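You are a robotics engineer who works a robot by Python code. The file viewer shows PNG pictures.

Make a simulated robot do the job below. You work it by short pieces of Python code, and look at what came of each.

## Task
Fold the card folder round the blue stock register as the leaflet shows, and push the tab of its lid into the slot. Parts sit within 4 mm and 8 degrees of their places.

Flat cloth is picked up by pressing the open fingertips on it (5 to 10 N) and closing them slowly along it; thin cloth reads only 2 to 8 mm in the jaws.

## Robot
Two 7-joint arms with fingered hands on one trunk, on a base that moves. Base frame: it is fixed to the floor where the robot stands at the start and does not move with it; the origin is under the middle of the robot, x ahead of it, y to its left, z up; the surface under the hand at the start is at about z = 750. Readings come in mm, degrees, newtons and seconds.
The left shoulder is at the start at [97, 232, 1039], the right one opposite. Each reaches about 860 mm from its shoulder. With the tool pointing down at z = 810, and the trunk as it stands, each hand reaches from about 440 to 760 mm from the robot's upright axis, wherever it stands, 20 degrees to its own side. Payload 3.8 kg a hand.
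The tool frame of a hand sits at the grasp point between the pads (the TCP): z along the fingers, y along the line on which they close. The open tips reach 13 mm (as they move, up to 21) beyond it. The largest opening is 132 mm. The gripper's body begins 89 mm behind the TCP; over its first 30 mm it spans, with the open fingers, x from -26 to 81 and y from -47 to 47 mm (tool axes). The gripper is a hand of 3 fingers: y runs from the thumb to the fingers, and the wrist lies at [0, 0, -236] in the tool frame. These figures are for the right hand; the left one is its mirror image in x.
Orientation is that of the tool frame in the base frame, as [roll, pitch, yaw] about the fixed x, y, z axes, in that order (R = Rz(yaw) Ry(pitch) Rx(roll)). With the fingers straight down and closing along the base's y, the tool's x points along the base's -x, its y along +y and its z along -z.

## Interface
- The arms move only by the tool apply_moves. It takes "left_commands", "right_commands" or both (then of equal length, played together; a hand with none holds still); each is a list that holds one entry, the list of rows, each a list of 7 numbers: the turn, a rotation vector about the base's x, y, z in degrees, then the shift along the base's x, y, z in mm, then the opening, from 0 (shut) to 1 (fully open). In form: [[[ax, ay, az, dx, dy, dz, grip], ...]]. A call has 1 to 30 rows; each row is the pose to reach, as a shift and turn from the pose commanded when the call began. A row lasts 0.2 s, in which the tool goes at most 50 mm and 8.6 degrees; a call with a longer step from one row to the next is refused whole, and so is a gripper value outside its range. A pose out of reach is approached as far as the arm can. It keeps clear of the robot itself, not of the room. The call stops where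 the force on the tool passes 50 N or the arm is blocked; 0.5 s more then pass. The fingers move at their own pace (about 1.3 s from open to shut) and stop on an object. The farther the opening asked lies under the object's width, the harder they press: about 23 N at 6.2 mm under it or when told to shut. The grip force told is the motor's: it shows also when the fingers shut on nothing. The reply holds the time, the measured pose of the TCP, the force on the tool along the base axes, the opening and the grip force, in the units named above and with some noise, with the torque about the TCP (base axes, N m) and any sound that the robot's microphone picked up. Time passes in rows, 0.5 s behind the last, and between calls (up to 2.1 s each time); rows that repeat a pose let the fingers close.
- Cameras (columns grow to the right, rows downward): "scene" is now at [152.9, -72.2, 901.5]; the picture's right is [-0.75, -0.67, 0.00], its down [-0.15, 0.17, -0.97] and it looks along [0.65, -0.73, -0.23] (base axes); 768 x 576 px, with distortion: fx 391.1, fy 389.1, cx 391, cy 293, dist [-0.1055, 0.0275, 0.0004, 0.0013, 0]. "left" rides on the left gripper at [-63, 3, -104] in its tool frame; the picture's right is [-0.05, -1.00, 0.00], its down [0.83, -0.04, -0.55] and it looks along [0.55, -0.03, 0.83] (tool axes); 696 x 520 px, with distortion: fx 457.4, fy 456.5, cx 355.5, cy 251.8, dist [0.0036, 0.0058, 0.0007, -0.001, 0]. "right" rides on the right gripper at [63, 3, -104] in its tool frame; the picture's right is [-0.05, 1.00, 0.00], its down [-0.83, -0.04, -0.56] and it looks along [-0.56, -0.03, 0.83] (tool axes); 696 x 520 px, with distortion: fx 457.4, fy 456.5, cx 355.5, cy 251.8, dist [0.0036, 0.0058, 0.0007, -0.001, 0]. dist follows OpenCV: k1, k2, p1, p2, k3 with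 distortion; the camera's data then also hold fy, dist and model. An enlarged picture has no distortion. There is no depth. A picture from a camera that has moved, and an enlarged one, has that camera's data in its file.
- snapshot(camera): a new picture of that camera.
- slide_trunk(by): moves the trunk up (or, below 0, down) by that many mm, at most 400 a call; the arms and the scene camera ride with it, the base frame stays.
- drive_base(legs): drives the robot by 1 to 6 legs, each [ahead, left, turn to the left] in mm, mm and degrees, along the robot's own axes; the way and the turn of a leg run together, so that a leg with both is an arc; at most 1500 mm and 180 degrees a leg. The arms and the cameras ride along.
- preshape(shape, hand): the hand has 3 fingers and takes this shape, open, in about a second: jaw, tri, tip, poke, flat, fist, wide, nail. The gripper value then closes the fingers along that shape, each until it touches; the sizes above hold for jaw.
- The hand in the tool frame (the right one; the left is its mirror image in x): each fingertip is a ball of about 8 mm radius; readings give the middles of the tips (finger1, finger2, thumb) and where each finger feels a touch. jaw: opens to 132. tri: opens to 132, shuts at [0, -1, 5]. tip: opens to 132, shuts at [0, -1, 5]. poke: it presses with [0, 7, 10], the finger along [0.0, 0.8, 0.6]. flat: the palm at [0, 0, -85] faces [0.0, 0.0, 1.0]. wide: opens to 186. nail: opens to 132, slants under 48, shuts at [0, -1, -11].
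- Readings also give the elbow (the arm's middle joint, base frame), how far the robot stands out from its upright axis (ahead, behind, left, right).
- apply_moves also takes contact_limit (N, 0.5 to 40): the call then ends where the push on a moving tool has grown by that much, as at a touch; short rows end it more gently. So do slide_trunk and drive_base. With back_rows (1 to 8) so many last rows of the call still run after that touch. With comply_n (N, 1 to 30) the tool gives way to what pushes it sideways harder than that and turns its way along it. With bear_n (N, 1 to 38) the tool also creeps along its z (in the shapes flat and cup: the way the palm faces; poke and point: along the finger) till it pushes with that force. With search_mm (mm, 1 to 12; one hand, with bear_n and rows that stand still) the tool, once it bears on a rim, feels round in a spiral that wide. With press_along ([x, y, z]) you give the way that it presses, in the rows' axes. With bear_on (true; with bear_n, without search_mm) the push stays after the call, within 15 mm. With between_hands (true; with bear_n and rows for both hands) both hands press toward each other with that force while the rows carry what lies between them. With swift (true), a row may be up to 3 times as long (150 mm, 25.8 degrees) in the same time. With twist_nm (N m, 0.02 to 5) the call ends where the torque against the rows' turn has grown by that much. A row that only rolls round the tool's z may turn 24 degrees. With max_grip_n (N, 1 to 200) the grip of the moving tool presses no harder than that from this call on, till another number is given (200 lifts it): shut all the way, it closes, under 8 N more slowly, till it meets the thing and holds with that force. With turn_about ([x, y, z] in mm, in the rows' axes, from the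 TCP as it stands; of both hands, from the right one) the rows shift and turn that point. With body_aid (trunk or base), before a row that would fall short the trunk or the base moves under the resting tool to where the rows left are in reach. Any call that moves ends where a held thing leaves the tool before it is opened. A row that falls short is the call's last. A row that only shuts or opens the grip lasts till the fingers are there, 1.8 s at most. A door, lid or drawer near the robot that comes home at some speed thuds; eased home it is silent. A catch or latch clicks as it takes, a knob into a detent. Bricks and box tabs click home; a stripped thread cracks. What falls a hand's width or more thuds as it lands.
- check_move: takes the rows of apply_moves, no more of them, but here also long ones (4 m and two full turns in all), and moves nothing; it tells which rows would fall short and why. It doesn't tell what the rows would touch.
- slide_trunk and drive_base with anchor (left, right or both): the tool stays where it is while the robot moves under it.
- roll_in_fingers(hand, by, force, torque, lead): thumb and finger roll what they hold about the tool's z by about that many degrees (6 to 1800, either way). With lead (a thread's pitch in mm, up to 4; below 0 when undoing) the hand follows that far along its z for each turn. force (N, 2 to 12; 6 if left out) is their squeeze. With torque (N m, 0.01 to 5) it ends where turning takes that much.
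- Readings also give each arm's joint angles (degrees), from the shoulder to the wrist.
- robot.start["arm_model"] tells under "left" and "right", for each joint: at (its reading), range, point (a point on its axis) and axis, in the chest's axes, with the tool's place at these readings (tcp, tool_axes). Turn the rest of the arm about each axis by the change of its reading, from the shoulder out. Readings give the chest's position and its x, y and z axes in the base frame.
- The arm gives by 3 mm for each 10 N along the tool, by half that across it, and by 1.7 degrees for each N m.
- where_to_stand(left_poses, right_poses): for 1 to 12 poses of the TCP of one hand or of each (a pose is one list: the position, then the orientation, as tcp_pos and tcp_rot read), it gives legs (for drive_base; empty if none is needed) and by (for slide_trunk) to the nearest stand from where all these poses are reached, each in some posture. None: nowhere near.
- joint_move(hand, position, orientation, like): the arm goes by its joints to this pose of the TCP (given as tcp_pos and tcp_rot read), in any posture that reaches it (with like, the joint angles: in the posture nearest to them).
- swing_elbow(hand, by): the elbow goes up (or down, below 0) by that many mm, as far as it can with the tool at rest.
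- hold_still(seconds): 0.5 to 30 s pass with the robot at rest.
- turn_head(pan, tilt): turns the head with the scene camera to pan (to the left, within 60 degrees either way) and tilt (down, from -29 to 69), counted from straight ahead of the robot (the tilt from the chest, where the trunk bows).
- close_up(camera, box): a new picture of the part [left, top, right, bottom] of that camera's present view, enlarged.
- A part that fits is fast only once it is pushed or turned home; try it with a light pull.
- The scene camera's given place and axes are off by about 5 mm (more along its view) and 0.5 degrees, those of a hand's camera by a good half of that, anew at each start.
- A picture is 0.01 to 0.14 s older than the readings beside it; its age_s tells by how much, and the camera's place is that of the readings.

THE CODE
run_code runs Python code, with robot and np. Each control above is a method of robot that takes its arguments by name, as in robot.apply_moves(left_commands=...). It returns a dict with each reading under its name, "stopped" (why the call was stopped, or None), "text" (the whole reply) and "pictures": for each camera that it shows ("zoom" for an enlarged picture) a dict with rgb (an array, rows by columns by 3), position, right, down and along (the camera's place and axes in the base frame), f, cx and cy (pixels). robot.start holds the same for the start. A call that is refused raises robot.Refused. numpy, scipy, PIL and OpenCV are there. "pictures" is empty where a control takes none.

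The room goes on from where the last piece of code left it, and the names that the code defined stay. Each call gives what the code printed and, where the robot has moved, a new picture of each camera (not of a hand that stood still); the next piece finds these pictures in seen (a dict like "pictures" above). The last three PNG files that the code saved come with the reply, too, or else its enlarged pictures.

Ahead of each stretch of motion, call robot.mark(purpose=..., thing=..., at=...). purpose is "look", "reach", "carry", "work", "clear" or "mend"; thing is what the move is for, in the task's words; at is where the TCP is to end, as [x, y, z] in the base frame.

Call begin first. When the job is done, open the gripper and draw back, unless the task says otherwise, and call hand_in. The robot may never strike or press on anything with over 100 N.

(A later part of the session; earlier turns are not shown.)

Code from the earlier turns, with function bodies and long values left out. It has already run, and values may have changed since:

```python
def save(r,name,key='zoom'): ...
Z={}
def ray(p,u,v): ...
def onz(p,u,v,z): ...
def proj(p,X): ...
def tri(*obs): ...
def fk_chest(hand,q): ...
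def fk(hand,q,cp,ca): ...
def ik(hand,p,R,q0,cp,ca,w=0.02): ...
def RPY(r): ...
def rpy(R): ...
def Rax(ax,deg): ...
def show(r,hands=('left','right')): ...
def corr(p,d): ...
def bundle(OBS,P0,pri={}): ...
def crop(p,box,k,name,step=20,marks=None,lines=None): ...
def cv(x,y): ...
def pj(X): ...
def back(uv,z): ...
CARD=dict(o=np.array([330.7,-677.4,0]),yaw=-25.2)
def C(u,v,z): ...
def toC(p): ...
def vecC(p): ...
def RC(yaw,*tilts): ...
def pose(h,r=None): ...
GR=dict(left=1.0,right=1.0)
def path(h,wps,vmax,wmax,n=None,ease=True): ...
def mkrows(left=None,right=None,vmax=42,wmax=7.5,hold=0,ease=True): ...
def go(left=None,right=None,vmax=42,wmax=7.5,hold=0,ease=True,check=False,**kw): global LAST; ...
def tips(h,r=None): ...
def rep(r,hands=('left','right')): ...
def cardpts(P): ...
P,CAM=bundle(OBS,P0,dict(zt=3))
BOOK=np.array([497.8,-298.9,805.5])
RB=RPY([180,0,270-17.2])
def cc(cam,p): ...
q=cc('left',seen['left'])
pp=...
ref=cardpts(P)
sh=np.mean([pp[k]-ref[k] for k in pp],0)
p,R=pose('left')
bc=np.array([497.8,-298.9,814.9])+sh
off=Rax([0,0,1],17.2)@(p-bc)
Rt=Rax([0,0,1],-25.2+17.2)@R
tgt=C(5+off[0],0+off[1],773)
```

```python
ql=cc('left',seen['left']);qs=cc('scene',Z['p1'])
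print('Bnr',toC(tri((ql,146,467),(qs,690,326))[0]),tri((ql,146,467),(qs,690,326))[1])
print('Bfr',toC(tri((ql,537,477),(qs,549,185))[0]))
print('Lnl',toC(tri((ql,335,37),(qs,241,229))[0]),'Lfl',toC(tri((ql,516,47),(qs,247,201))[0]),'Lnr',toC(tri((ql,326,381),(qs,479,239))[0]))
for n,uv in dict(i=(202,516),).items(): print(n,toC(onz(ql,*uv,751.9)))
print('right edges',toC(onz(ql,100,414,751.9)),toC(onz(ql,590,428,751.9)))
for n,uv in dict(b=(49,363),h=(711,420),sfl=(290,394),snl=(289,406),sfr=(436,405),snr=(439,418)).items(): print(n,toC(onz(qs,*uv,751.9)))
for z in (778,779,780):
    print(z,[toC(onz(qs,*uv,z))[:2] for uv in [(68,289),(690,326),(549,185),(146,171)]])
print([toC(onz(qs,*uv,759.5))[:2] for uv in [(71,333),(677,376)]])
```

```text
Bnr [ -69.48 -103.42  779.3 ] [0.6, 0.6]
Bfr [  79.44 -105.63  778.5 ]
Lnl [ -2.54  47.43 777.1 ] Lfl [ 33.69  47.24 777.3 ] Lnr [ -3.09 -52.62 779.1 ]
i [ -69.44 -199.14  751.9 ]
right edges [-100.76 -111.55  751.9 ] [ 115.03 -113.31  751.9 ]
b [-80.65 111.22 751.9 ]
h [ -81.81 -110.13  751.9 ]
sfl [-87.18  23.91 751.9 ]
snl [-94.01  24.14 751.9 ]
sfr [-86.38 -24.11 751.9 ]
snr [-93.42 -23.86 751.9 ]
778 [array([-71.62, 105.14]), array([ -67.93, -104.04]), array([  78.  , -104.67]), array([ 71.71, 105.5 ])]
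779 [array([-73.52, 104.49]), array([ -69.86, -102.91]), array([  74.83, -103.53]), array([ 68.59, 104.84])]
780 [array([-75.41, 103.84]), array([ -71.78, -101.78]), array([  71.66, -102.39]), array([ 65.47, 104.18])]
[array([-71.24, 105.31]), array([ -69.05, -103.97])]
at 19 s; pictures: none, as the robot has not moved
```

```python
Rt2=RC(-90.4)
tg=C(6.1,-0.9,763)
robot.mark(purpose='carry',thing='blue stock register',at=list(tg))
r=go(left=[(C(6.1,-0.9,767.5),Rt2,None),(tg,Rt2,None)],vmax=2.5,contact_limit=6,hold=2)
```

```text
stopped: stopped in row 7 (left hand): the force on the tool changed by as much as was asked; the commanded pose now lies on the row's line, as far along as the tool got | t 21.4
left C [  5.2  -2.  765.7] rpyC [-179.6   -0.1  -90.2] F_C [-0.  -0.1 -2.6] T_C [ 0.04 -0.03  0.01] open 144.4 gf 23.1 wide
   tipsC [[-75.8, 11.0, 763.3], [-74.7, -13.4, 763.1], [87.3, -2.9, 765.9]] tool [[-12.7, 81.1, 1.8], [11.7, 79.9, 2.1], [0.7, -82.1, 0.4]] q [117.0, 39.0, -81.0, 98.0, -90.0, 84.0, 84.0]
  > left_touch: [[-12.4, 72.9, -7.2], [11.5, 73.6, -7.3], [0.2, -74.9, -6.5]]
  > left joints allow a turn about the tool's z of: [250.0, -90.0]
  > stopped in row 7 (left hand): the force on the tool changed by as much as was asked; the commanded pose now lies on the row's line, as far along as the tool got
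at 21 s; pictures: scene, left
```

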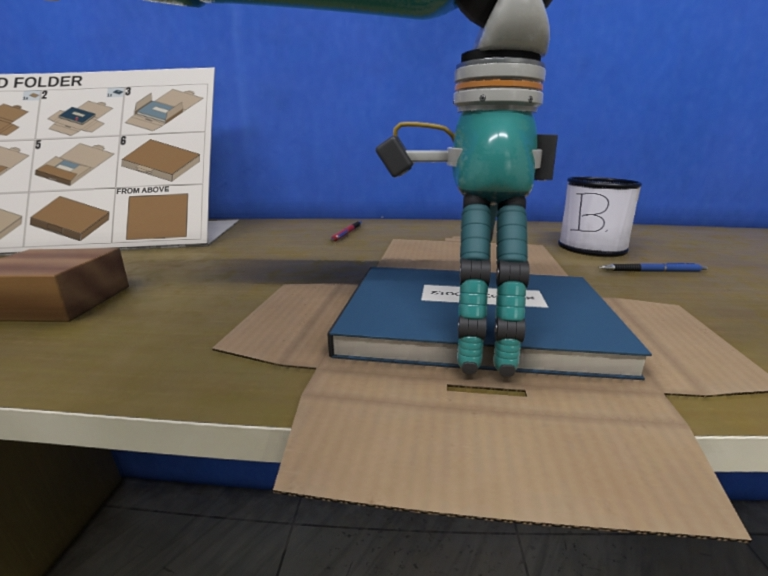

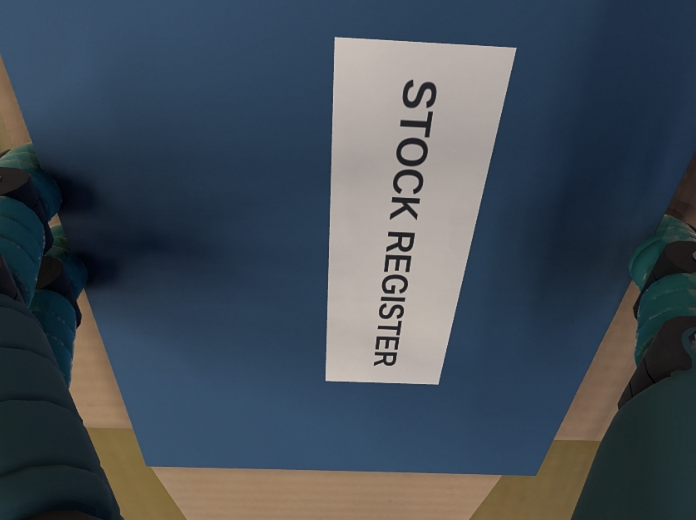

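```python
Z['p2']=save(robot.close_up(camera='scene',box=[300,320,380,380]),'a.png')
Z['p3']=save(robot.close_up(camera='scene',box=[605,340,685,400]),'b.png')
Z['p4']=save(robot.close_up(camera='scene',box=[290,230,690,420]),'c.png')
```

```text
at 21 s; pictures: a.png, b.png, c.png
```

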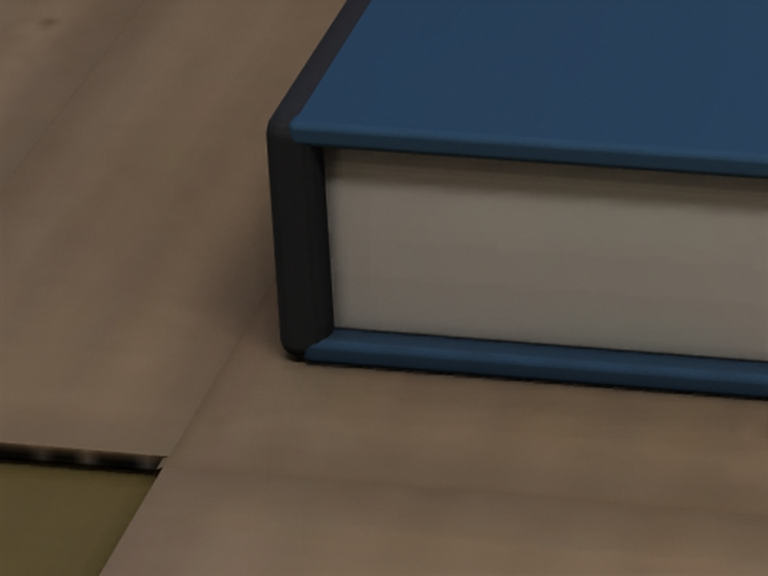

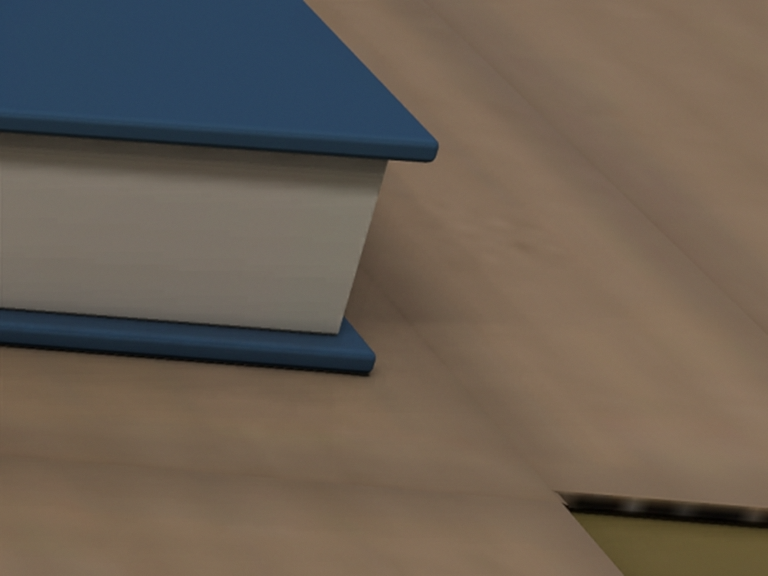

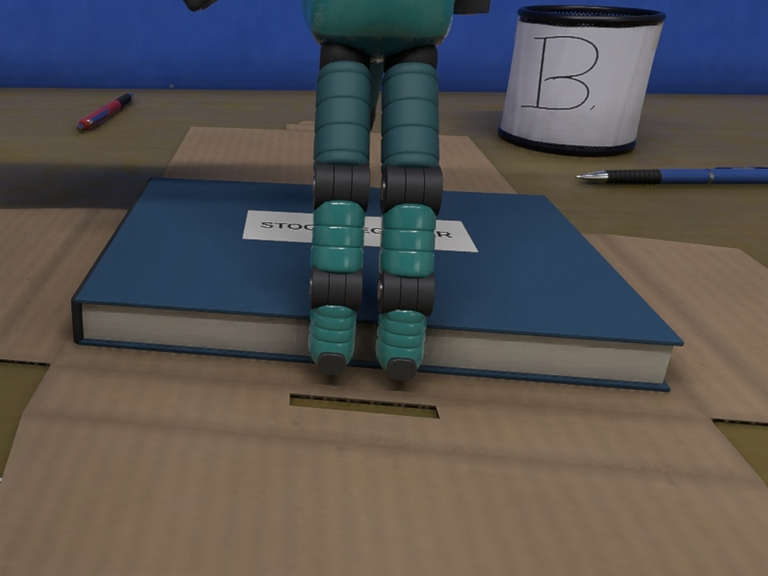

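```python
qa,qb,qc=[cc('scene',Z[k]) for k in('p2','p3','p4')]
print('b',toC(onz(qa,162,462,751.9)),'book nl',toC(onz(qa,281,360,752)),toC(onz(qa,700,394,752)))
print('h',toC(onz(qb,562,497,751.9)),'book nr',toC(onz(qb,373,375,752)),toC(onz(qb,10,346,752)))
for z in (771,772,773): print(z,toC(onz(qa,268,122,z)),toC(onz(qb,438,142,z)),toC(onz(qc,546,196,z)),toC(onz(qc,148,179,z)))
```

```text
b [-81.35 110.43 751.9 ] book nl [-67.09 106.07 752.  ] [-67.22  74.55 752.  ]
h [ -81.26 -110.46  751.9 ] book nr [ -67.69 -104.19  752.  ] [-67.65 -79.   752.  ]
771 [-65.66 106.29 771.  ] [ -66.12 -104.81  771.  ] [  81.   -105.41  771.  ] [ 79.2  106.02 771.  ]
772 [-67.5  105.67 772.  ] [ -67.95 -103.74  772.  ] [  77.99 -104.33  772.  ] [ 76.2  105.39 772.  ]
773 [-69.33 105.04 773.  ] [ -69.79 -102.67  773.  ] [  74.97 -103.25  773.  ] [ 73.2  104.77 773.  ]
at 21 s; pictures: none, as the robot has not moved
```

```python
robot.mark(purpose='clear',thing='blue stock register',at=list(C(5,0,810)))
p,R=pose('left')
GR['left']=0.78
r=go(left=[(p+[0,0,-0.8],None,0.88)],ease=False,hold=1)
robot.mark(purpose='reach',thing='left side flap',at=list(C(0,180,800)))
r=go(left=[(p+[0,0,32],None,0.88),(C(0,180,815),RC(180),0.75)])
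LAST=robot.preshape(shape='nail',hand='left');GR['left']=1.0;rep(LAST,['left'])
r=go(left=[(C(0,180,772),RC(180),0.33)],vmax=10,hold=2)
Z['n1']=save(robot.close_up(camera='scene',box=[190,220,370,355]),'a.png')
```

```text
stopped: None | t 23.0
left C [  5.6  -2.1 765.9] rpyC [-179.6   -0.2  -90.2] F_C [0.3 0.4 0.8] T_C [0.03 0.   0.01] open 166.0 gf 0.2 wide
   tipsC [[-85.1, 10.0, 771.0], [-84.7, -14.1, 770.5], [96.5, -1.9, 773.4]] tool [[-11.8, 90.7, -5.8], [12.3, 90.3, -5.2], [-0.5, -90.9, -6.9]] q [117.0, 39.0, -81.0, 97.0, -90.0, 84.0, 84.0]
  > left joints allow a turn about the tool's z of: [250.0, -90.0]
stopped: None | t 26.4
left C [  0.1 180.2 814.3] rpyC [-179.8    0.1  179.8] F_C [0.3 0.7 0.7] T_C [ 0.02 -0.    0.  ] open 136.5 gf 0.1 wide
   tipsC [[11.9, 257.2, 811.2], [-12.1, 257.3, 810.6], [0.2, 100.0, 812.1]] tool [[-11.5, 77.1, 2.9], [12.5, 77.1, 3.4], [-0.4, -80.2, 2.5]] q [112.0, 71.0, -74.0, 115.0, -85.0, 87.0, -20.0]
  > left joints allow a turn about the tool's z of: [150.0, -190.0]
stopped: None | t 27.3
left C [  0.3 180.  814.5] rpyC [-179.8    0.2 -179.9] F_C [-0.1 -0.   0.5] T_C [-0.01  0.03 -0.01] open 132.2 gf 0.1 nail
   tipsC [[11.9, 255.1, 809.7], [-12.0, 253.3, 808.6], [1.5, 105.0, 810.3]] tool [[-11.7, 75.1, 4.6], [12.2, 73.4, 5.6], [-1.0, -74.9, 4.5]] q [112.0, 71.0, -74.0, 115.0, -85.0, 87.0, -20.0]
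stopped: None | t 29.7
left C [ -0.7 180.4 770.2] rpyC [179.6   0.  179.9] F_C [ 0.5  0.7 -0.5] T_C [-0.01 -0.03  0.02] open 40.2 gf 5.3 nail
   tipsC [[11.2, 208.0, 781.3], [-12.5, 208.3, 781.8], [-0.7, 149.6, 781.2]] tool [[-11.8, 27.7, -10.9], [11.9, 28.0, -11.4], [0.0, -30.7, -11.2]] q [108.0, 69.0, -77.0, 115.0, -90.0, 83.0, -20.0]
  > left_mean force: [-0.18, 0.08, -0.07]
  > right_mean force: [0.08, 0.01, -0.08]
  > left joints allow a turn about the tool's z of: [150.0, -190.0]
at 30 s; pictures: scene, left, a.png
```

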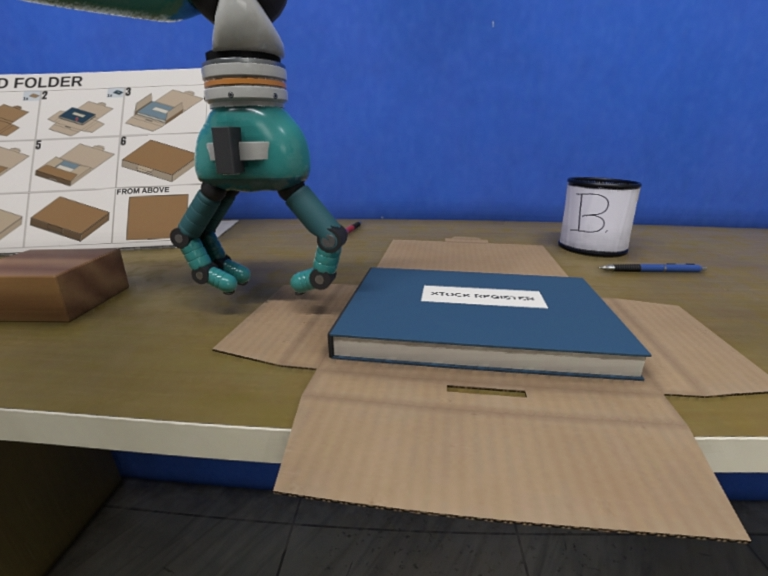

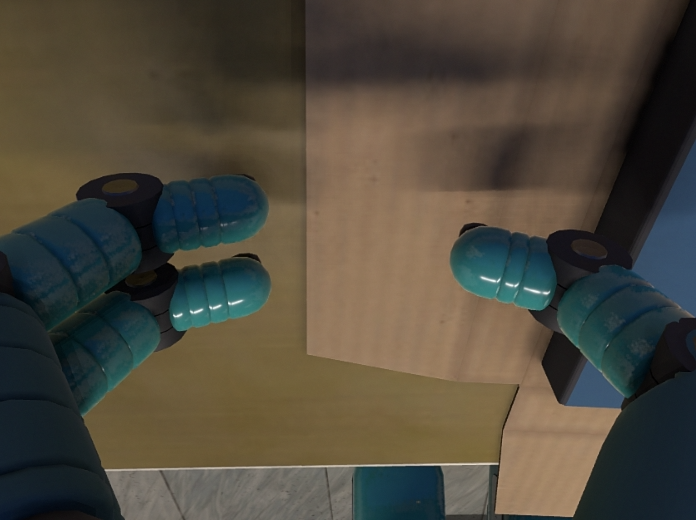

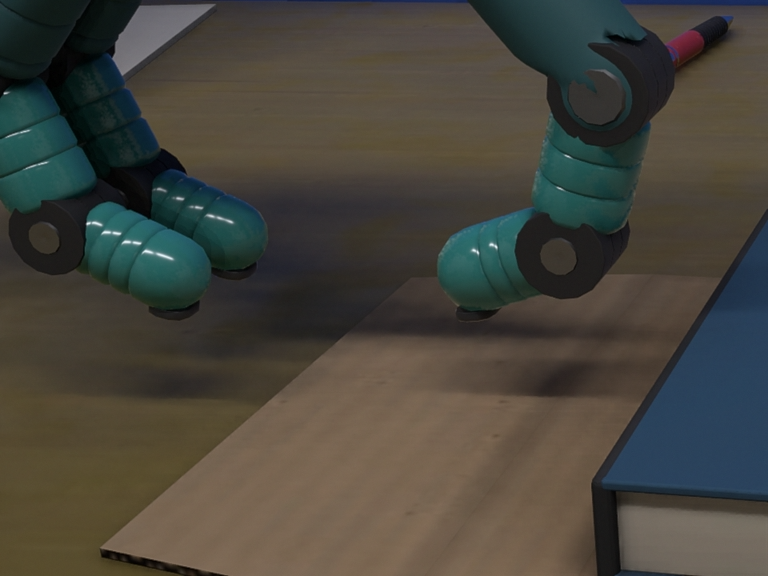

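```python
Z['n2']=save(robot.close_up(camera='scene',box=[190,250,262,304]),'a.png')
Z['n3']=save(robot.close_up(camera='scene',box=[275,250,347,304]),'b.png')
Z['n4']=save(robot.close_up(camera='left',box=[160,150,320,340]),'c.png')
for k in('n2','n3'):
    q=cc('scene',Z[k]);T=tips('left')
    print(proj(q,[C(*t) for t in T]),proj(q,[C(*(t-[0,0,8])) for t in T]),proj(q,[C(*(t-[0,8,0])) for t in T]))
```

```text
[[ 576.51  279.77]
 [ 429.64  367.18]
 [1158.99  360.45]] [[ 589.33  364.37]
 [ 444.66  456.65]
 [1167.31  449.14]] [[ 661.4   284.06]
 [ 519.79  372.06]
 [1250.71  365.26]]
[[-340.66  276.03]
 [-494.54  367.62]
 [ 269.66  360.56]] [[-327.22  364.68]
 [-478.81  461.36]
 [ 278.38  453.5 ]] [[-251.71  280.53]
 [-400.09  372.73]
 [ 365.77  365.6 ]]
at 30 s; pictures: a.png, b.png, c.png
```

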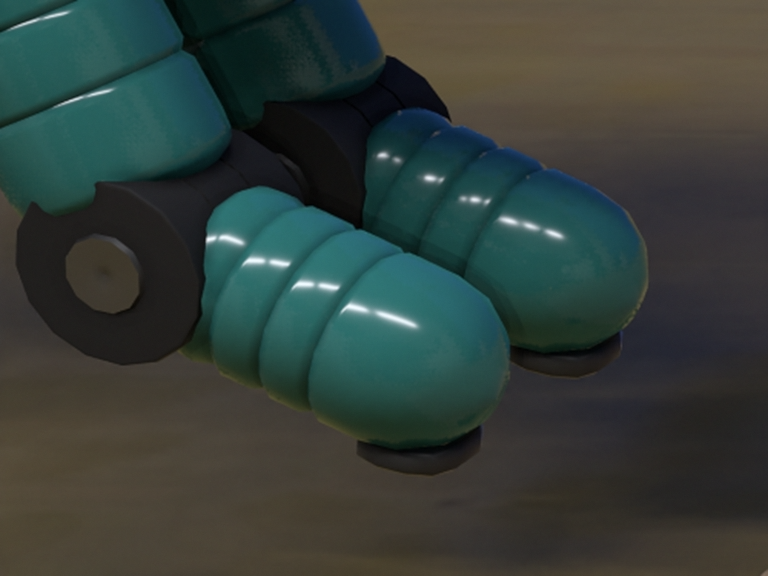

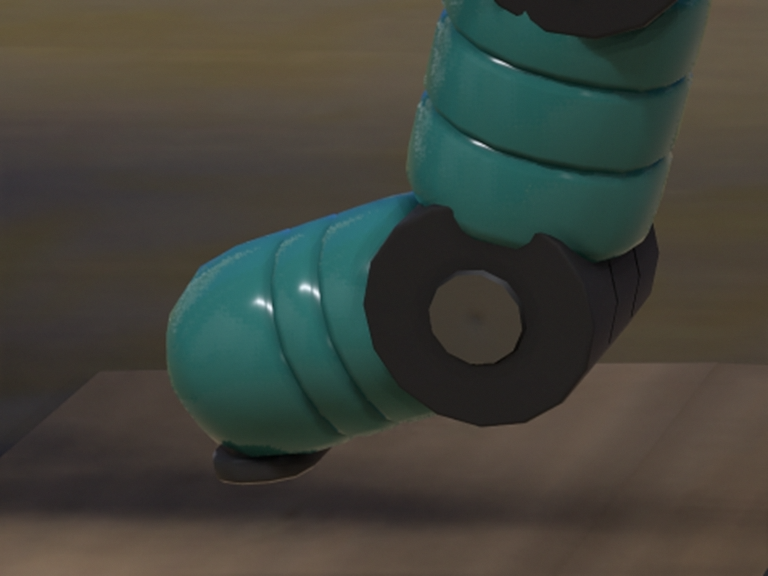

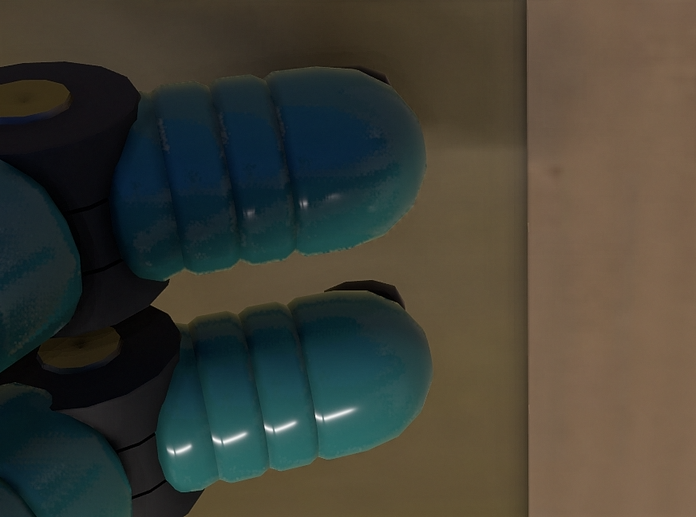

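```python
def chest(): return np.array(LAST['chest position']),LAST['chest axes']
for q0 in ([108,69,-77,115,-90,83,-20],[108,69,77,115,90,83,20],[108,69,-77,115,-90,83,20]):
    q,er,el=ik('right',C(0,-180,830),RC(0),np.array(q0,float),*chest());print(q.round(0),round(er,2),toC(el).round(0))
print(toC(LAST['left_elbow']),toC(LAST['right_elbow']),toC(LAST['right_tcp_pos']),LAST['right_joint angles'])
qA=np.array(LAST['right_joint angles']);qB=ik('right',C(0,-180,830),RC(0),np.array([108,69,-77,115,-90,83,-20.]),*chest())[0]
for t in np.linspace(0,1,9):
    p,R,pts=fk('right',qA+(qB-qA)*t,*chest());print(t,toC(p).round(0),toC(pts[3]).round(0),vecC(R[:,2]))
```

```text
[117.  75. -78. 116. -82.  86. -22.] 0.0 [-140. -443. 1085.]
[166.  -9. 147. 135. 101.  63. 172.] 89.78 [-182.  -16. 1198.]
[116.  75. -77. 116. -82.  86. -22.] 0.01 [-140. -444. 1083.]
[-127.27  446.62 1047.1 ] [-402.21 -548.56 1104.9 ] [-183.46 -398.1  1010.2 ] [-40.9, 95.5, 108.1, 121.1, -58.6, 114.6, 129.6]
0.0 [-182. -398. 1009.] [-401. -547. 1107.] [ 0. -0. -1.]
0.125 [-163. -399.  974.] [-397. -555. 1072.] [ 0.02  0.1  -0.99]
0.25 [-137. -385.  936.] [-378. -557. 1035.] [ 0.02  0.2  -0.98]
0.375 [-106. -356.  901.] [-345. -554. 1004.] [ 0.    0.28 -0.96]
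0.5 [ -76. -312.  873.] [-300. -543.  985.] [-0.03  0.33 -0.94]
0.625 [ -51. -262.  853.] [-250. -525.  982.] [-0.07  0.33 -0.94]
0.75 [ -32. -216.  840.] [-202. -500.  999.] [-0.09  0.27 -0.96]
0.875 [ -18. -185.  831.] [-163. -472. 1035.] [-0.07  0.15 -0.99]
1.0 [   0. -180.  830.] [-140. -443. 1085.] [ 0.  0. -1.]
at 30 s; pictures: none, as the robot has not moved
```

```python
def tcpfor(tipC,R,tt): return C(*tipC)-R@np.array(tt,float)
FT=np.array([0,28,-11.1])
RL=RC(180,([1,0,0],-4));RR=RC(0,([1,0,0],4))
robot.mark(purpose='reach',thing='right side flap',at=list(tcpfor((0,-205,763),RR,FT)))
LAST=robot.preshape(shape='nail',hand='right');GR['right']=1.0
LAST=robot.joint_move(hand='right',position=C(0,-180,825).tolist(),orientation=rpy(RR).tolist(),like=[116,75,-77,116,-82,86,-22]);rep(LAST,['right'])
robot.mark(purpose='reach',thing='both side flaps',at=list(tcpfor((0,-205,763),RR,FT)))
r=go(left=[(tcpfor((0,205,763),RL,FT),RL,0.33)],right=[(C(0,-178,785),RR,0.33),(tcpfor((0,-205,763),RR,FT),RR,0.33)],vmax=10,hold=1)
```

```text
stopped: None | t 36.6
right C [   0.4 -181.   824.9] rpyC [-176.    -0.1   -0.2] F_C [-0.3  0.3  0.5] T_C [0.   0.02 0.  ] open 131.7 gf 0.1 nail
   tipsC [[12.5, -255.5, 814.7], [-12.1, -253.9, 815.2], [0.6, -106.0, 826.5]] tool [[12.3, 74.9, 5.0], [-12.3, 73.4, 4.6], [-0.1, -75.0, 3.6]] q [112.0, 77.0, -73.0, 116.0, -81.0, 84.0, -24.0]
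stopped: None | t 39.3
left C [  1.9 176.4 755. ] rpyC [-175.9   -0.2 -180. ] F_C [ 0.6 -0.1  0. ] T_C [-0.03 -0.04  0.  ] open 41.3 gf 0.1 nail
   tipsC [[12.7, 205.9, 763.5], [-10.5, 207.0, 764.1], [1.6, 148.0, 768.4]] tool [[-10.8, 28.8, -10.6], [12.4, 29.9, -11.2], [0.3, -29.3, -11.3]] q [105.0, 70.0, -77.0, 115.0, -90.0, 78.0, -22.0]
right C [  -0.3 -175.7  754.7] rpyC [-176.     0.    -0.1] F_C [ 0.4 -0.2 -0.2] T_C [ 0.    0.   -0.01] open 39.5 gf 0.0 nail
   tipsC [[11.7, -202.6, 765.0], [-12.1, -202.4, 765.1], [0.1, -148.9, 768.5]] tool [[12.1, 26.1, -12.2], [-11.7, 26.0, -12.2], [0.4, -27.7, -11.9]] q [104.0, 74.0, -76.0, 116.0, -90.0, 77.0, -23.0]
  > left joints allow a turn about the tool's z of: [150.0, -190.0]
  > right joints allow a turn about the tool's z of: [190.0, -140.0]
at 39 s; pictures: scene, right, left
```

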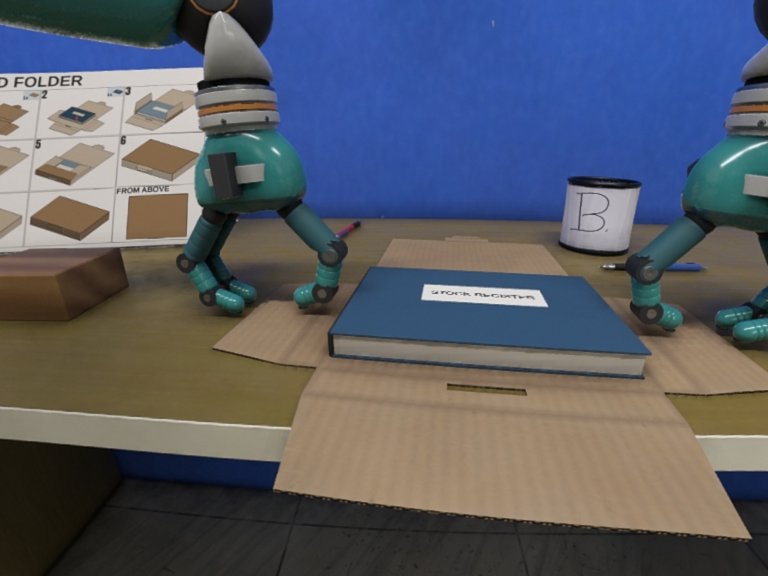

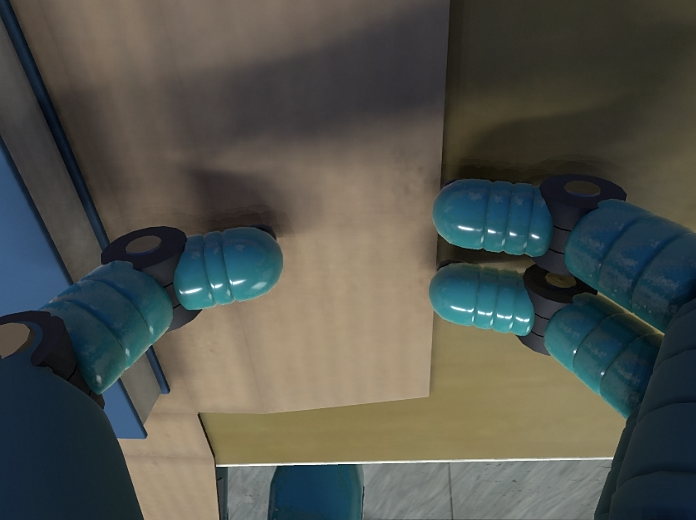

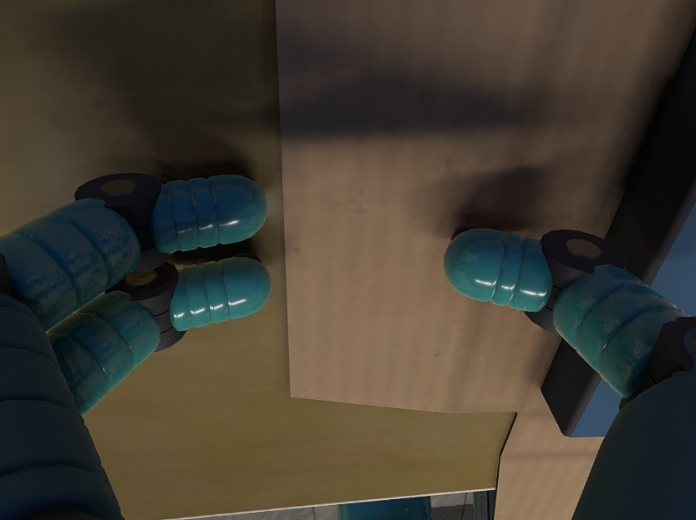

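```python
def dC(u,v,z): return Rax([0,0,1],CARD['yaw'])@np.array([u,v,z],float)
def rel(left=None,right=None,**kw):
    """rows given as (du,dv,dz[,grip[,rotvecC]]) in card axes"""
    global LAST
    a={}
    for h,rows in(('left',left),('right',right)):
        if rows is None: continue
        out=[]
        for x in rows:
            g=x[3] if len(x)>3 and x[3] is not None else GR[h]
            rv=dC(*x[4]) if len(x)>4 else np.zeros(3)
            out.append(np.r_[rv,dC(*x[:3]),g].round(3).tolist())
        a[h+'_commands']=[out]
    r=robot.apply_moves(**a,**kw);LAST=r
    for k,v in a.items(): GR[k.split('_')[0]]=v[0][-1][6]
    rep(r,[k.split('_')[0] for k in a]);return r
robot.mark(purpose='work',thing='both side flaps',at=list(C(0,170,751)))
r=rel(left=[(0,-2,0)]*6,right=[(0,0,0)]*6,bear_n=3)
r=rel(left=[(0,-6.3*k/6,0) for k in range(1,7)]+[(0,-6.3,0)]*3,right=[(0,4.5*k/6,0) for k in range(1,7)]+[(0,4.5,0)]*3,bear_n=3)
Z['n2']=save(robot.close_up(camera='scene',box=[200,280,280,340]),'a.png')
Z['n3']=save(robot.close_up(camera='scene',box=[688,305,768,365]),'b.png')
```

```text
stopped: None | t 40.7
left C [  0.9 174.7 749.9] rpyC [-175.9   -0.1 -180. ] F_C [-1.2  0.9  3.9] T_C [0.08 0.02 0.01] open 41.5 gf 0.1 nail
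   tipsC [[11.7, 204.2, 758.4], [-10.7, 204.3, 758.3], [0.6, 146.3, 763.3]] tool [[-10.8, 28.8, -10.6], [11.6, 28.9, -10.5], [0.3, -29.3, -11.3]] q [105.0, 70.0, -77.0, 114.0, -90.0, 77.0, -22.0]
right C [   0.1 -174.3  748.5] rpyC [-176.1    0.    -0.1] F_C [ 0.  -0.3  3.8] T_C [-0.05  0.04  0.01] open 41.5 gf 0.0 nail
   tipsC [[12.4, -205.0, 757.3], [-12.5, -203.2, 757.4], [-0.2, -144.7, 762.5]] tool [[12.3, 30.0, -10.9], [-12.6, 28.2, -10.8], [-0.4, -30.5, -12.0]] q [104.0, 73.0, -76.0, 116.0, -90.0, 77.0, -23.0]
  > left_mean force: [-0.04, -0.1, 1.17]
  > left_touch: [[-12.0, 25.2, -3.4], [10.2, 24.6, -2.7], -]
  > right_mean force: [0.07, 0.02, 0.81]
  > right_touch: [[11.2, 24.8, -3.2], [-11.9, 25.0, -3.3], -]
  > left joints allow a turn about the tool's z of: [150.0, -190.0]
  > right joints allow a turn about the tool's z of: [190.0, -140.0]
stopped: None | t 43.0
left C [ -0.1 169.4 750.1] rpyC [-176.    -0.2 -179.9] F_C [-1.   1.5  2.4] T_C [ 0.03  0.01 -0.02] open 43.2 gf 0.0 nail
   tipsC [[11.9, 200.3, 758.8], [-12.6, 200.2, 759.0], [0.3, 139.5, 764.3]] tool [[-12.0, 30.2, -10.9], [12.5, 30.2, -11.0], [-0.3, -30.8, -12.1]] q [105.0, 69.0, -77.0, 114.0, -91.0, 78.0, -21.0]
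right C [  -1.1 -169.9  749.2] rpyC [-176.2   -0.1    0. ] F_C [ 1.  -1.2  2.5] T_C [-0.08  0.02  0.03] open 43.0 gf 0.1 nail
   tipsC [[10.6, -200.3, 757.1], [-13.0, -200.6, 757.2], [-1.5, -140.3, 763.2]] tool [[11.7, 29.8, -9.9], [-11.9, 30.1, -10.0], [-0.4, -30.5, -12.0]] q [104.0, 73.0, -76.0, 116.0, -91.0, 77.0, -22.0]
  > left_mean force: [0.61, 1.92, 2.75]
  > left_touch: [[-12.2, 26.0, -3.4], [11.4, 25.2, -3.8], -]
  > right_mean force: [-0.82, -0.77, 3.3]
  > right_touch: [[10.9, 26.0, -2.0], [-12.4, 26.3, -2.5], -]
  > left joints allow a turn about the tool's z of: [150.0, -190.0]
  > right joints allow a turn about the tool's z of: [190.0, -150.0]
at 43 s; pictures: scene, right, left, a.png, b.png
```

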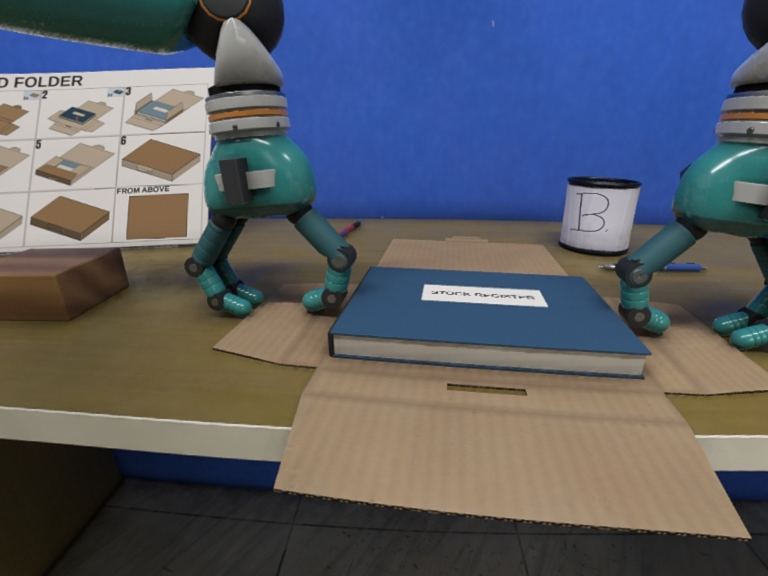

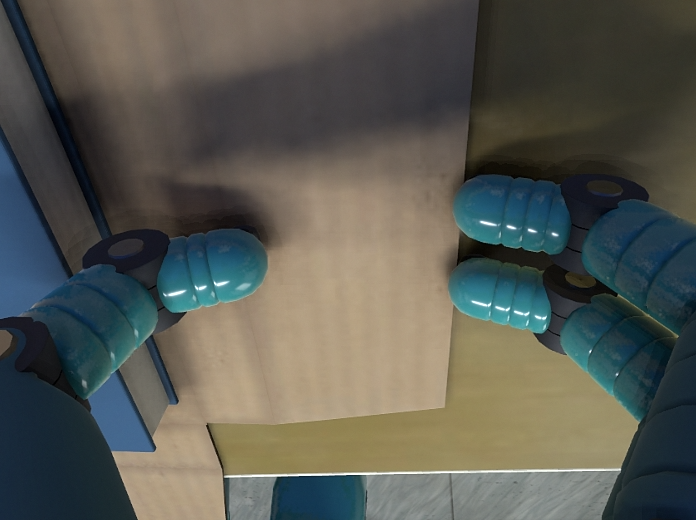

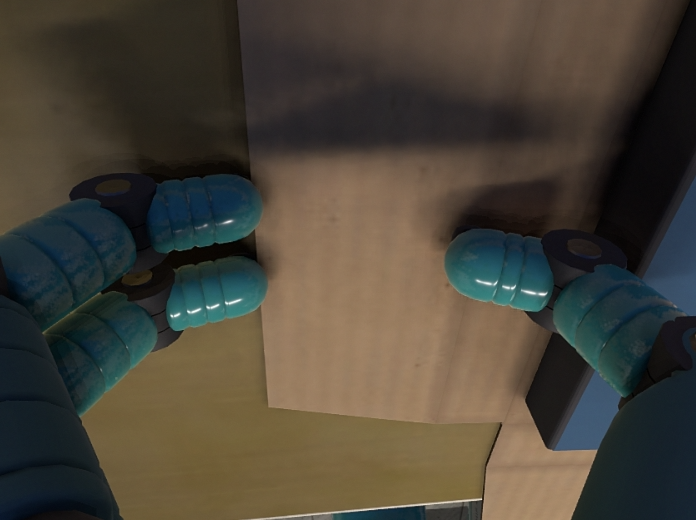

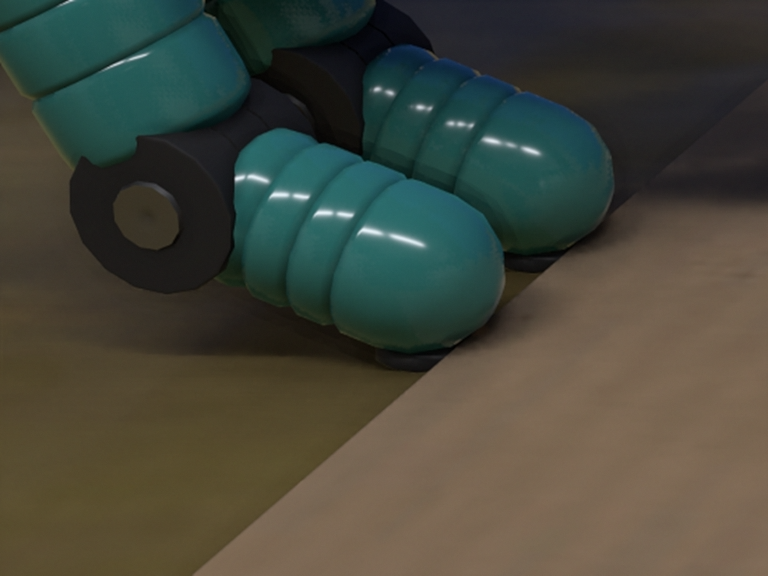

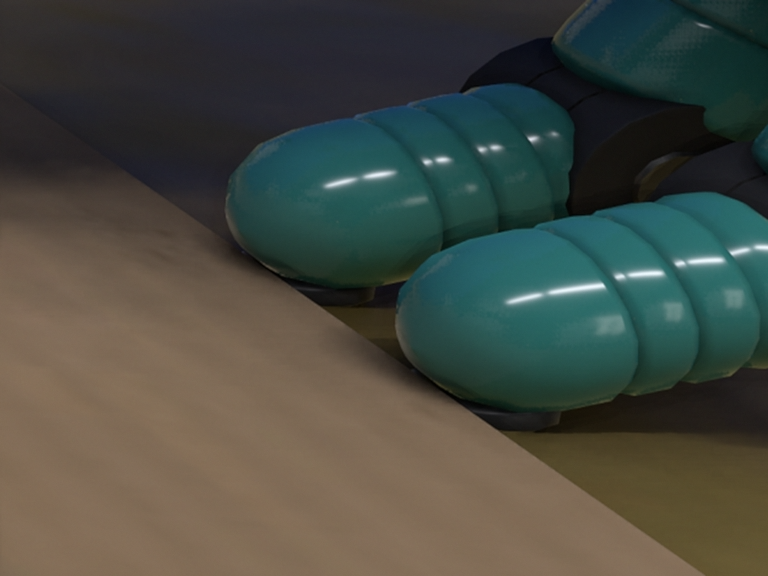

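```python
r=rel(left=[(0,-3*k/4,0) for k in range(1,5)]+[(0,-3,0)]*3,right=[(0,3*k/4,0) for k in range(1,5)]+[(0,3,0)]*3,bear_n=3)
Z['n2']=save(robot.close_up(camera='scene',box=[205,295,285,355]),'a.png')
Z['n3']=save(robot.close_up(camera='scene',box=[688,305,768,365]),'b.png')
```

```text
stopped: None | t 44.5
left C [  2.2 168.6 749.2] rpyC [-176.1   -0.2 -179.9] F_C [1.5 6.2 2.3] T_C [ 0.08  0.03 -0.04] open 43.7 gf 0.0 nail
   tipsC [[14.0, 200.1, 758.0], [-10.0, 201.2, 758.0], [2.6, 138.7, 763.4]] tool [[-11.8, 30.8, -11.0], [12.2, 32.0, -11.0], [-0.3, -30.8, -12.1]] q [105.0, 69.0, -77.0, 114.0, -91.0, 78.0, -21.0]
right C [  -0.8 -169.1  749.8] rpyC [-176.4    0.    -0.2] F_C [-1.3 -5.8  2.1] T_C [-0.07  0.02 -0.01] open 43.3 gf 0.1 nail
   tipsC [[10.7, -201.2, 759.2], [-13.1, -201.4, 758.4], [-1.1, -139.4, 763.7]] tool [[11.6, 31.4, -11.4], [-12.2, 31.7, -10.6], [-0.4, -30.5, -12.0]] q [104.0, 72.0, -76.0, 116.0, -91.0, 77.0, -22.0]
  > left_mean force: [3.39, 4.35, 2.54]
  > left_touch: [[-11.6, 27.4, -4.0], [12.2, 27.3, -3.8], -]
  > right_mean force: [-2.97, -3.45, 2.92]
  > right_touch: [[10.8, 26.7, -4.2], [-11.7, 27.5, -3.3], -]
  > left joints allow a turn about the tool's z of: [150.0, -190.0]
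  > right joints allow a turn about the tool's z of: [190.0, -150.0]
at 45 s; pictures: scene, a.png, b.png
```

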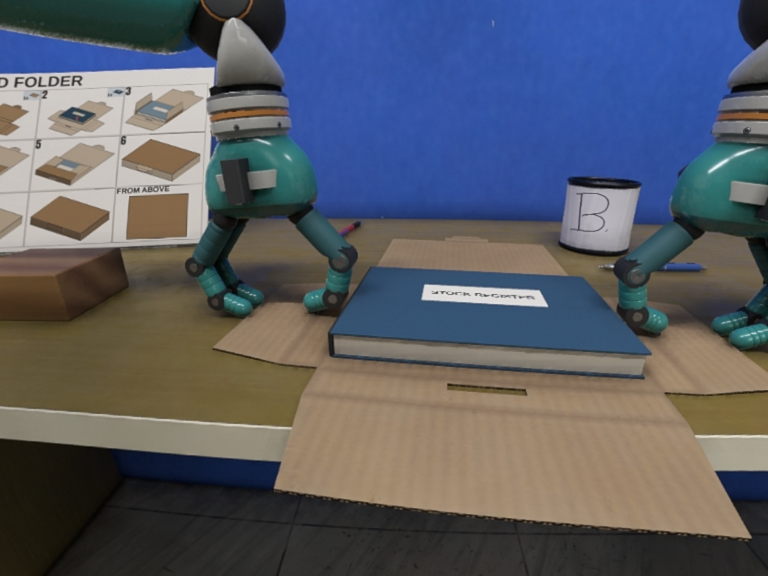

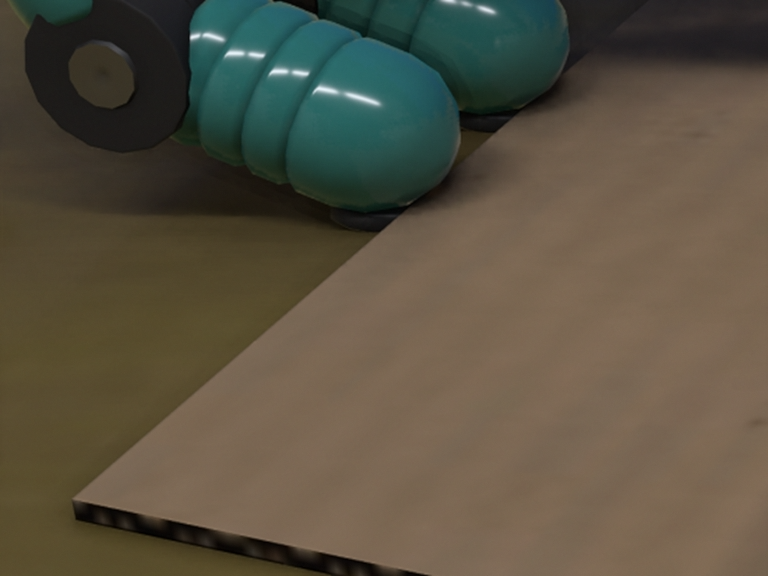

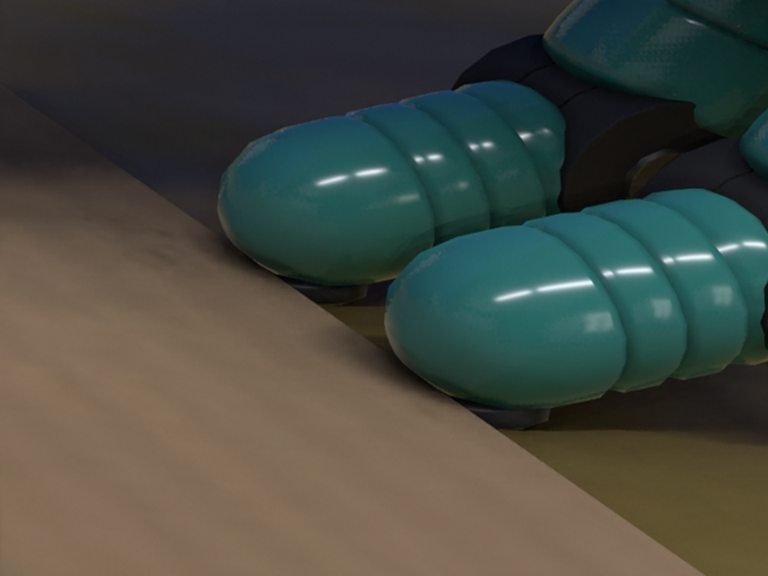

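```python
zs=[1.5,3.5,6,9,12,15,15,15]
r=rel(left=[(0,-z*z/140,z) for z in zs],right=[(0,z*z/140,z) for z in zs])
Z['n2']=save(robot.close_up(camera='scene',box=[190,260,350,380]),'a.png')
Z['n3']=save(robot.close_up(camera='scene',box=[608,285,768,405]),'b.png')
```

```text
stopped: None | t 46.6
left C [  2.2 167.8 763.3] rpyC [-176.2   -0.2 -179.9] F_C [0.3 8.6 0.7] T_C [ 0.03 -0.03  0.03] open 42.7 gf 0.0 nail
   tipsC [[14.1, 199.1, 771.7], [-10.4, 199.3, 771.9], [2.6, 137.9, 777.4]] tool [[-12.0, 30.7, -10.5], [12.5, 30.9, -10.6], [-0.3, -30.8, -12.1]] q [106.0, 69.0, -76.0, 114.0, -89.0, 79.0, -20.0]
right C [   0.1 -168.9  764.5] rpyC [-176.3    0.1   -0.1] F_C [-0.3 -7.2  0.8] T_C [-0.03 -0.04 -0.01] open 43.3 gf 0.0 nail
   tipsC [[11.9, -199.5, 773.4], [-11.1, -199.3, 774.2], [-0.2, -139.3, 778.4]] tool [[11.8, 29.9, -10.9], [-11.2, 29.7, -11.6], [-0.4, -30.5, -12.0]] q [105.0, 73.0, -75.0, 116.0, -89.0, 79.0, -22.0]
  > left_mean force: [4.17, 7.84, 0.96]
  > left_touch: [[-11.0, 26.2, -1.3], [12.3, 26.7, -2.2], -]
  > right_mean force: [-3.53, -6.23, 0.62]
  > right_touch: [[10.7, 25.7, -2.5], [-12.9, 27.2, -2.2], -]
  > left joints allow a turn about the tool's z of: [150.0, -190.0]
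  > right joints allow a turn about the tool's z of: [190.0, -150.0]
at 47 s; pictures: scene, right, left, a.png, b.png
```

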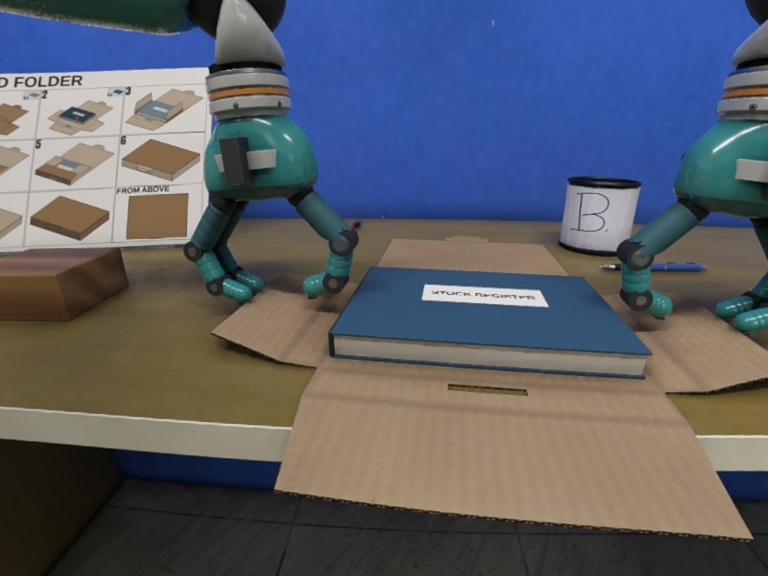

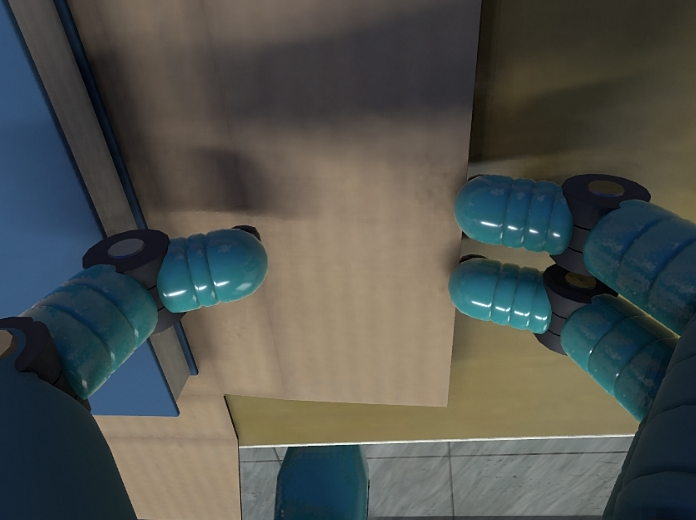

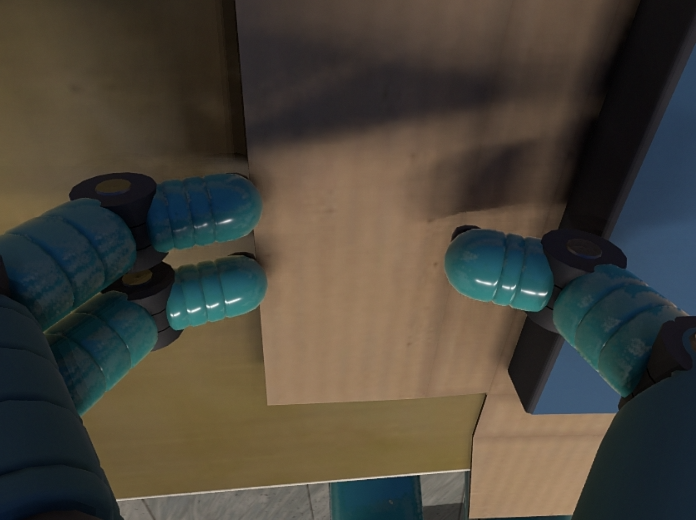

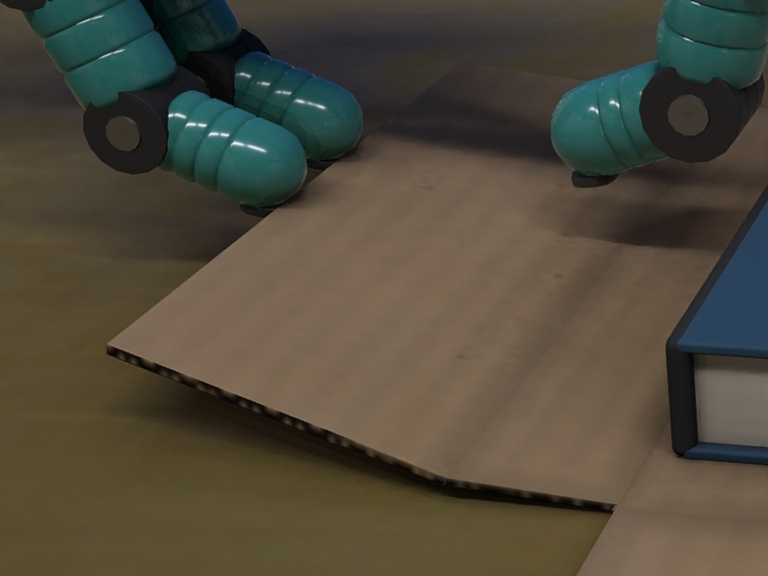

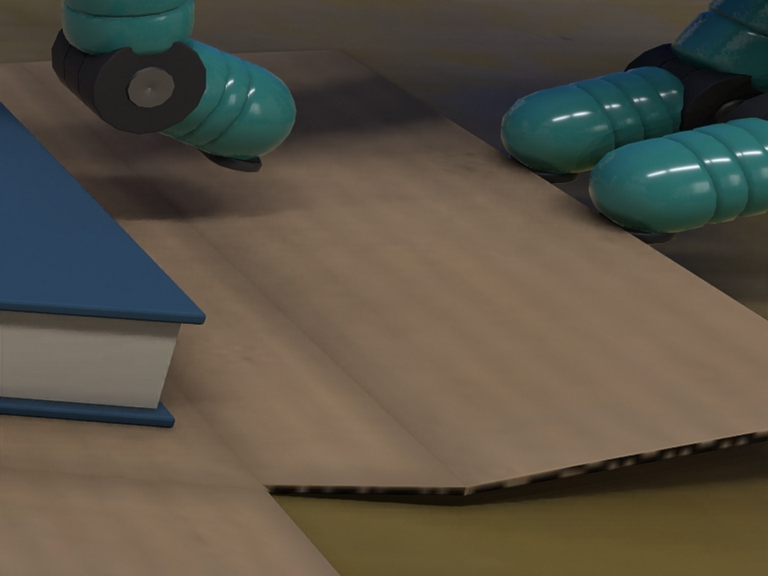

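```python
th0=np.radians(9);r0=82.7
rows=[]
ths=[11,15,20,26,32,38,44,50,55,58,60,60,60]
for t in ths:
    rr=r0+0.8*(t-9)/51;t=np.radians(t)
    rows.append((rr*np.cos(t)-r0*np.cos(th0),rr*np.sin(t)-r0*np.sin(th0)))
robot.mark(purpose='work',thing='both side flaps',at=list(C(0,168+rows[-1][0],764+rows[-1][1])))
r=rel(left=[(0,a,b) for a,b in rows],right=[(0,-a,b) for a,b in rows])
Z['n2']=save(robot.close_up(camera='scene',box=[190,190,430,380]),'a.png')
Z['n3']=save(robot.close_up(camera='scene',box=[548,215,768,415]),'b.png')
```

```text
stopped: None | t 49.3
left C [  1.  123.  823.9] rpyC [-175.7   -0.2 -180. ] F_C [-0.1 -0.4 -1.3] T_C [-0.02 -0.01  0.01] open 41.7 gf 0.0 nail
   tipsC [[13.5, 154.4, 832.4], [-10.9, 152.5, 832.7], [1.4, 93.2, 838.3]] tool [[-12.5, 30.6, -10.9], [11.9, 28.7, -10.9], [-0.3, -30.8, -12.1]] q [113.0, 64.0, -72.0, 112.0, -83.0, 86.0, -16.0]
right C [  -1.  -125.8  824.4] rpyC [-175.9    0.     0.4] F_C [-0.4  0.6 -0.1] T_C [0.   0.02 0.01] open 40.9 gf 0.0 nail
   tipsC [[11.7, -155.4, 833.4], [-12.6, -155.8, 833.3], [-1.6, -96.3, 838.5]] tool [[12.5, 29.0, -11.1], [-11.8, 29.2, -11.0], [-0.4, -30.5, -12.0]] q [112.0, 68.0, -72.0, 114.0, -83.0, 86.0, -18.0]
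  > left_mean force: [-0.01, 0.09, 0.23]
  > right_mean force: [0.44, -0.14, 0.59]
  > left joints allow a turn about the tool's z of: [150.0, -190.0]
  > right joints allow a turn about the tool's z of: [190.0, -150.0]
at 49 s; pictures: scene, right, left, a.png, b.png
```

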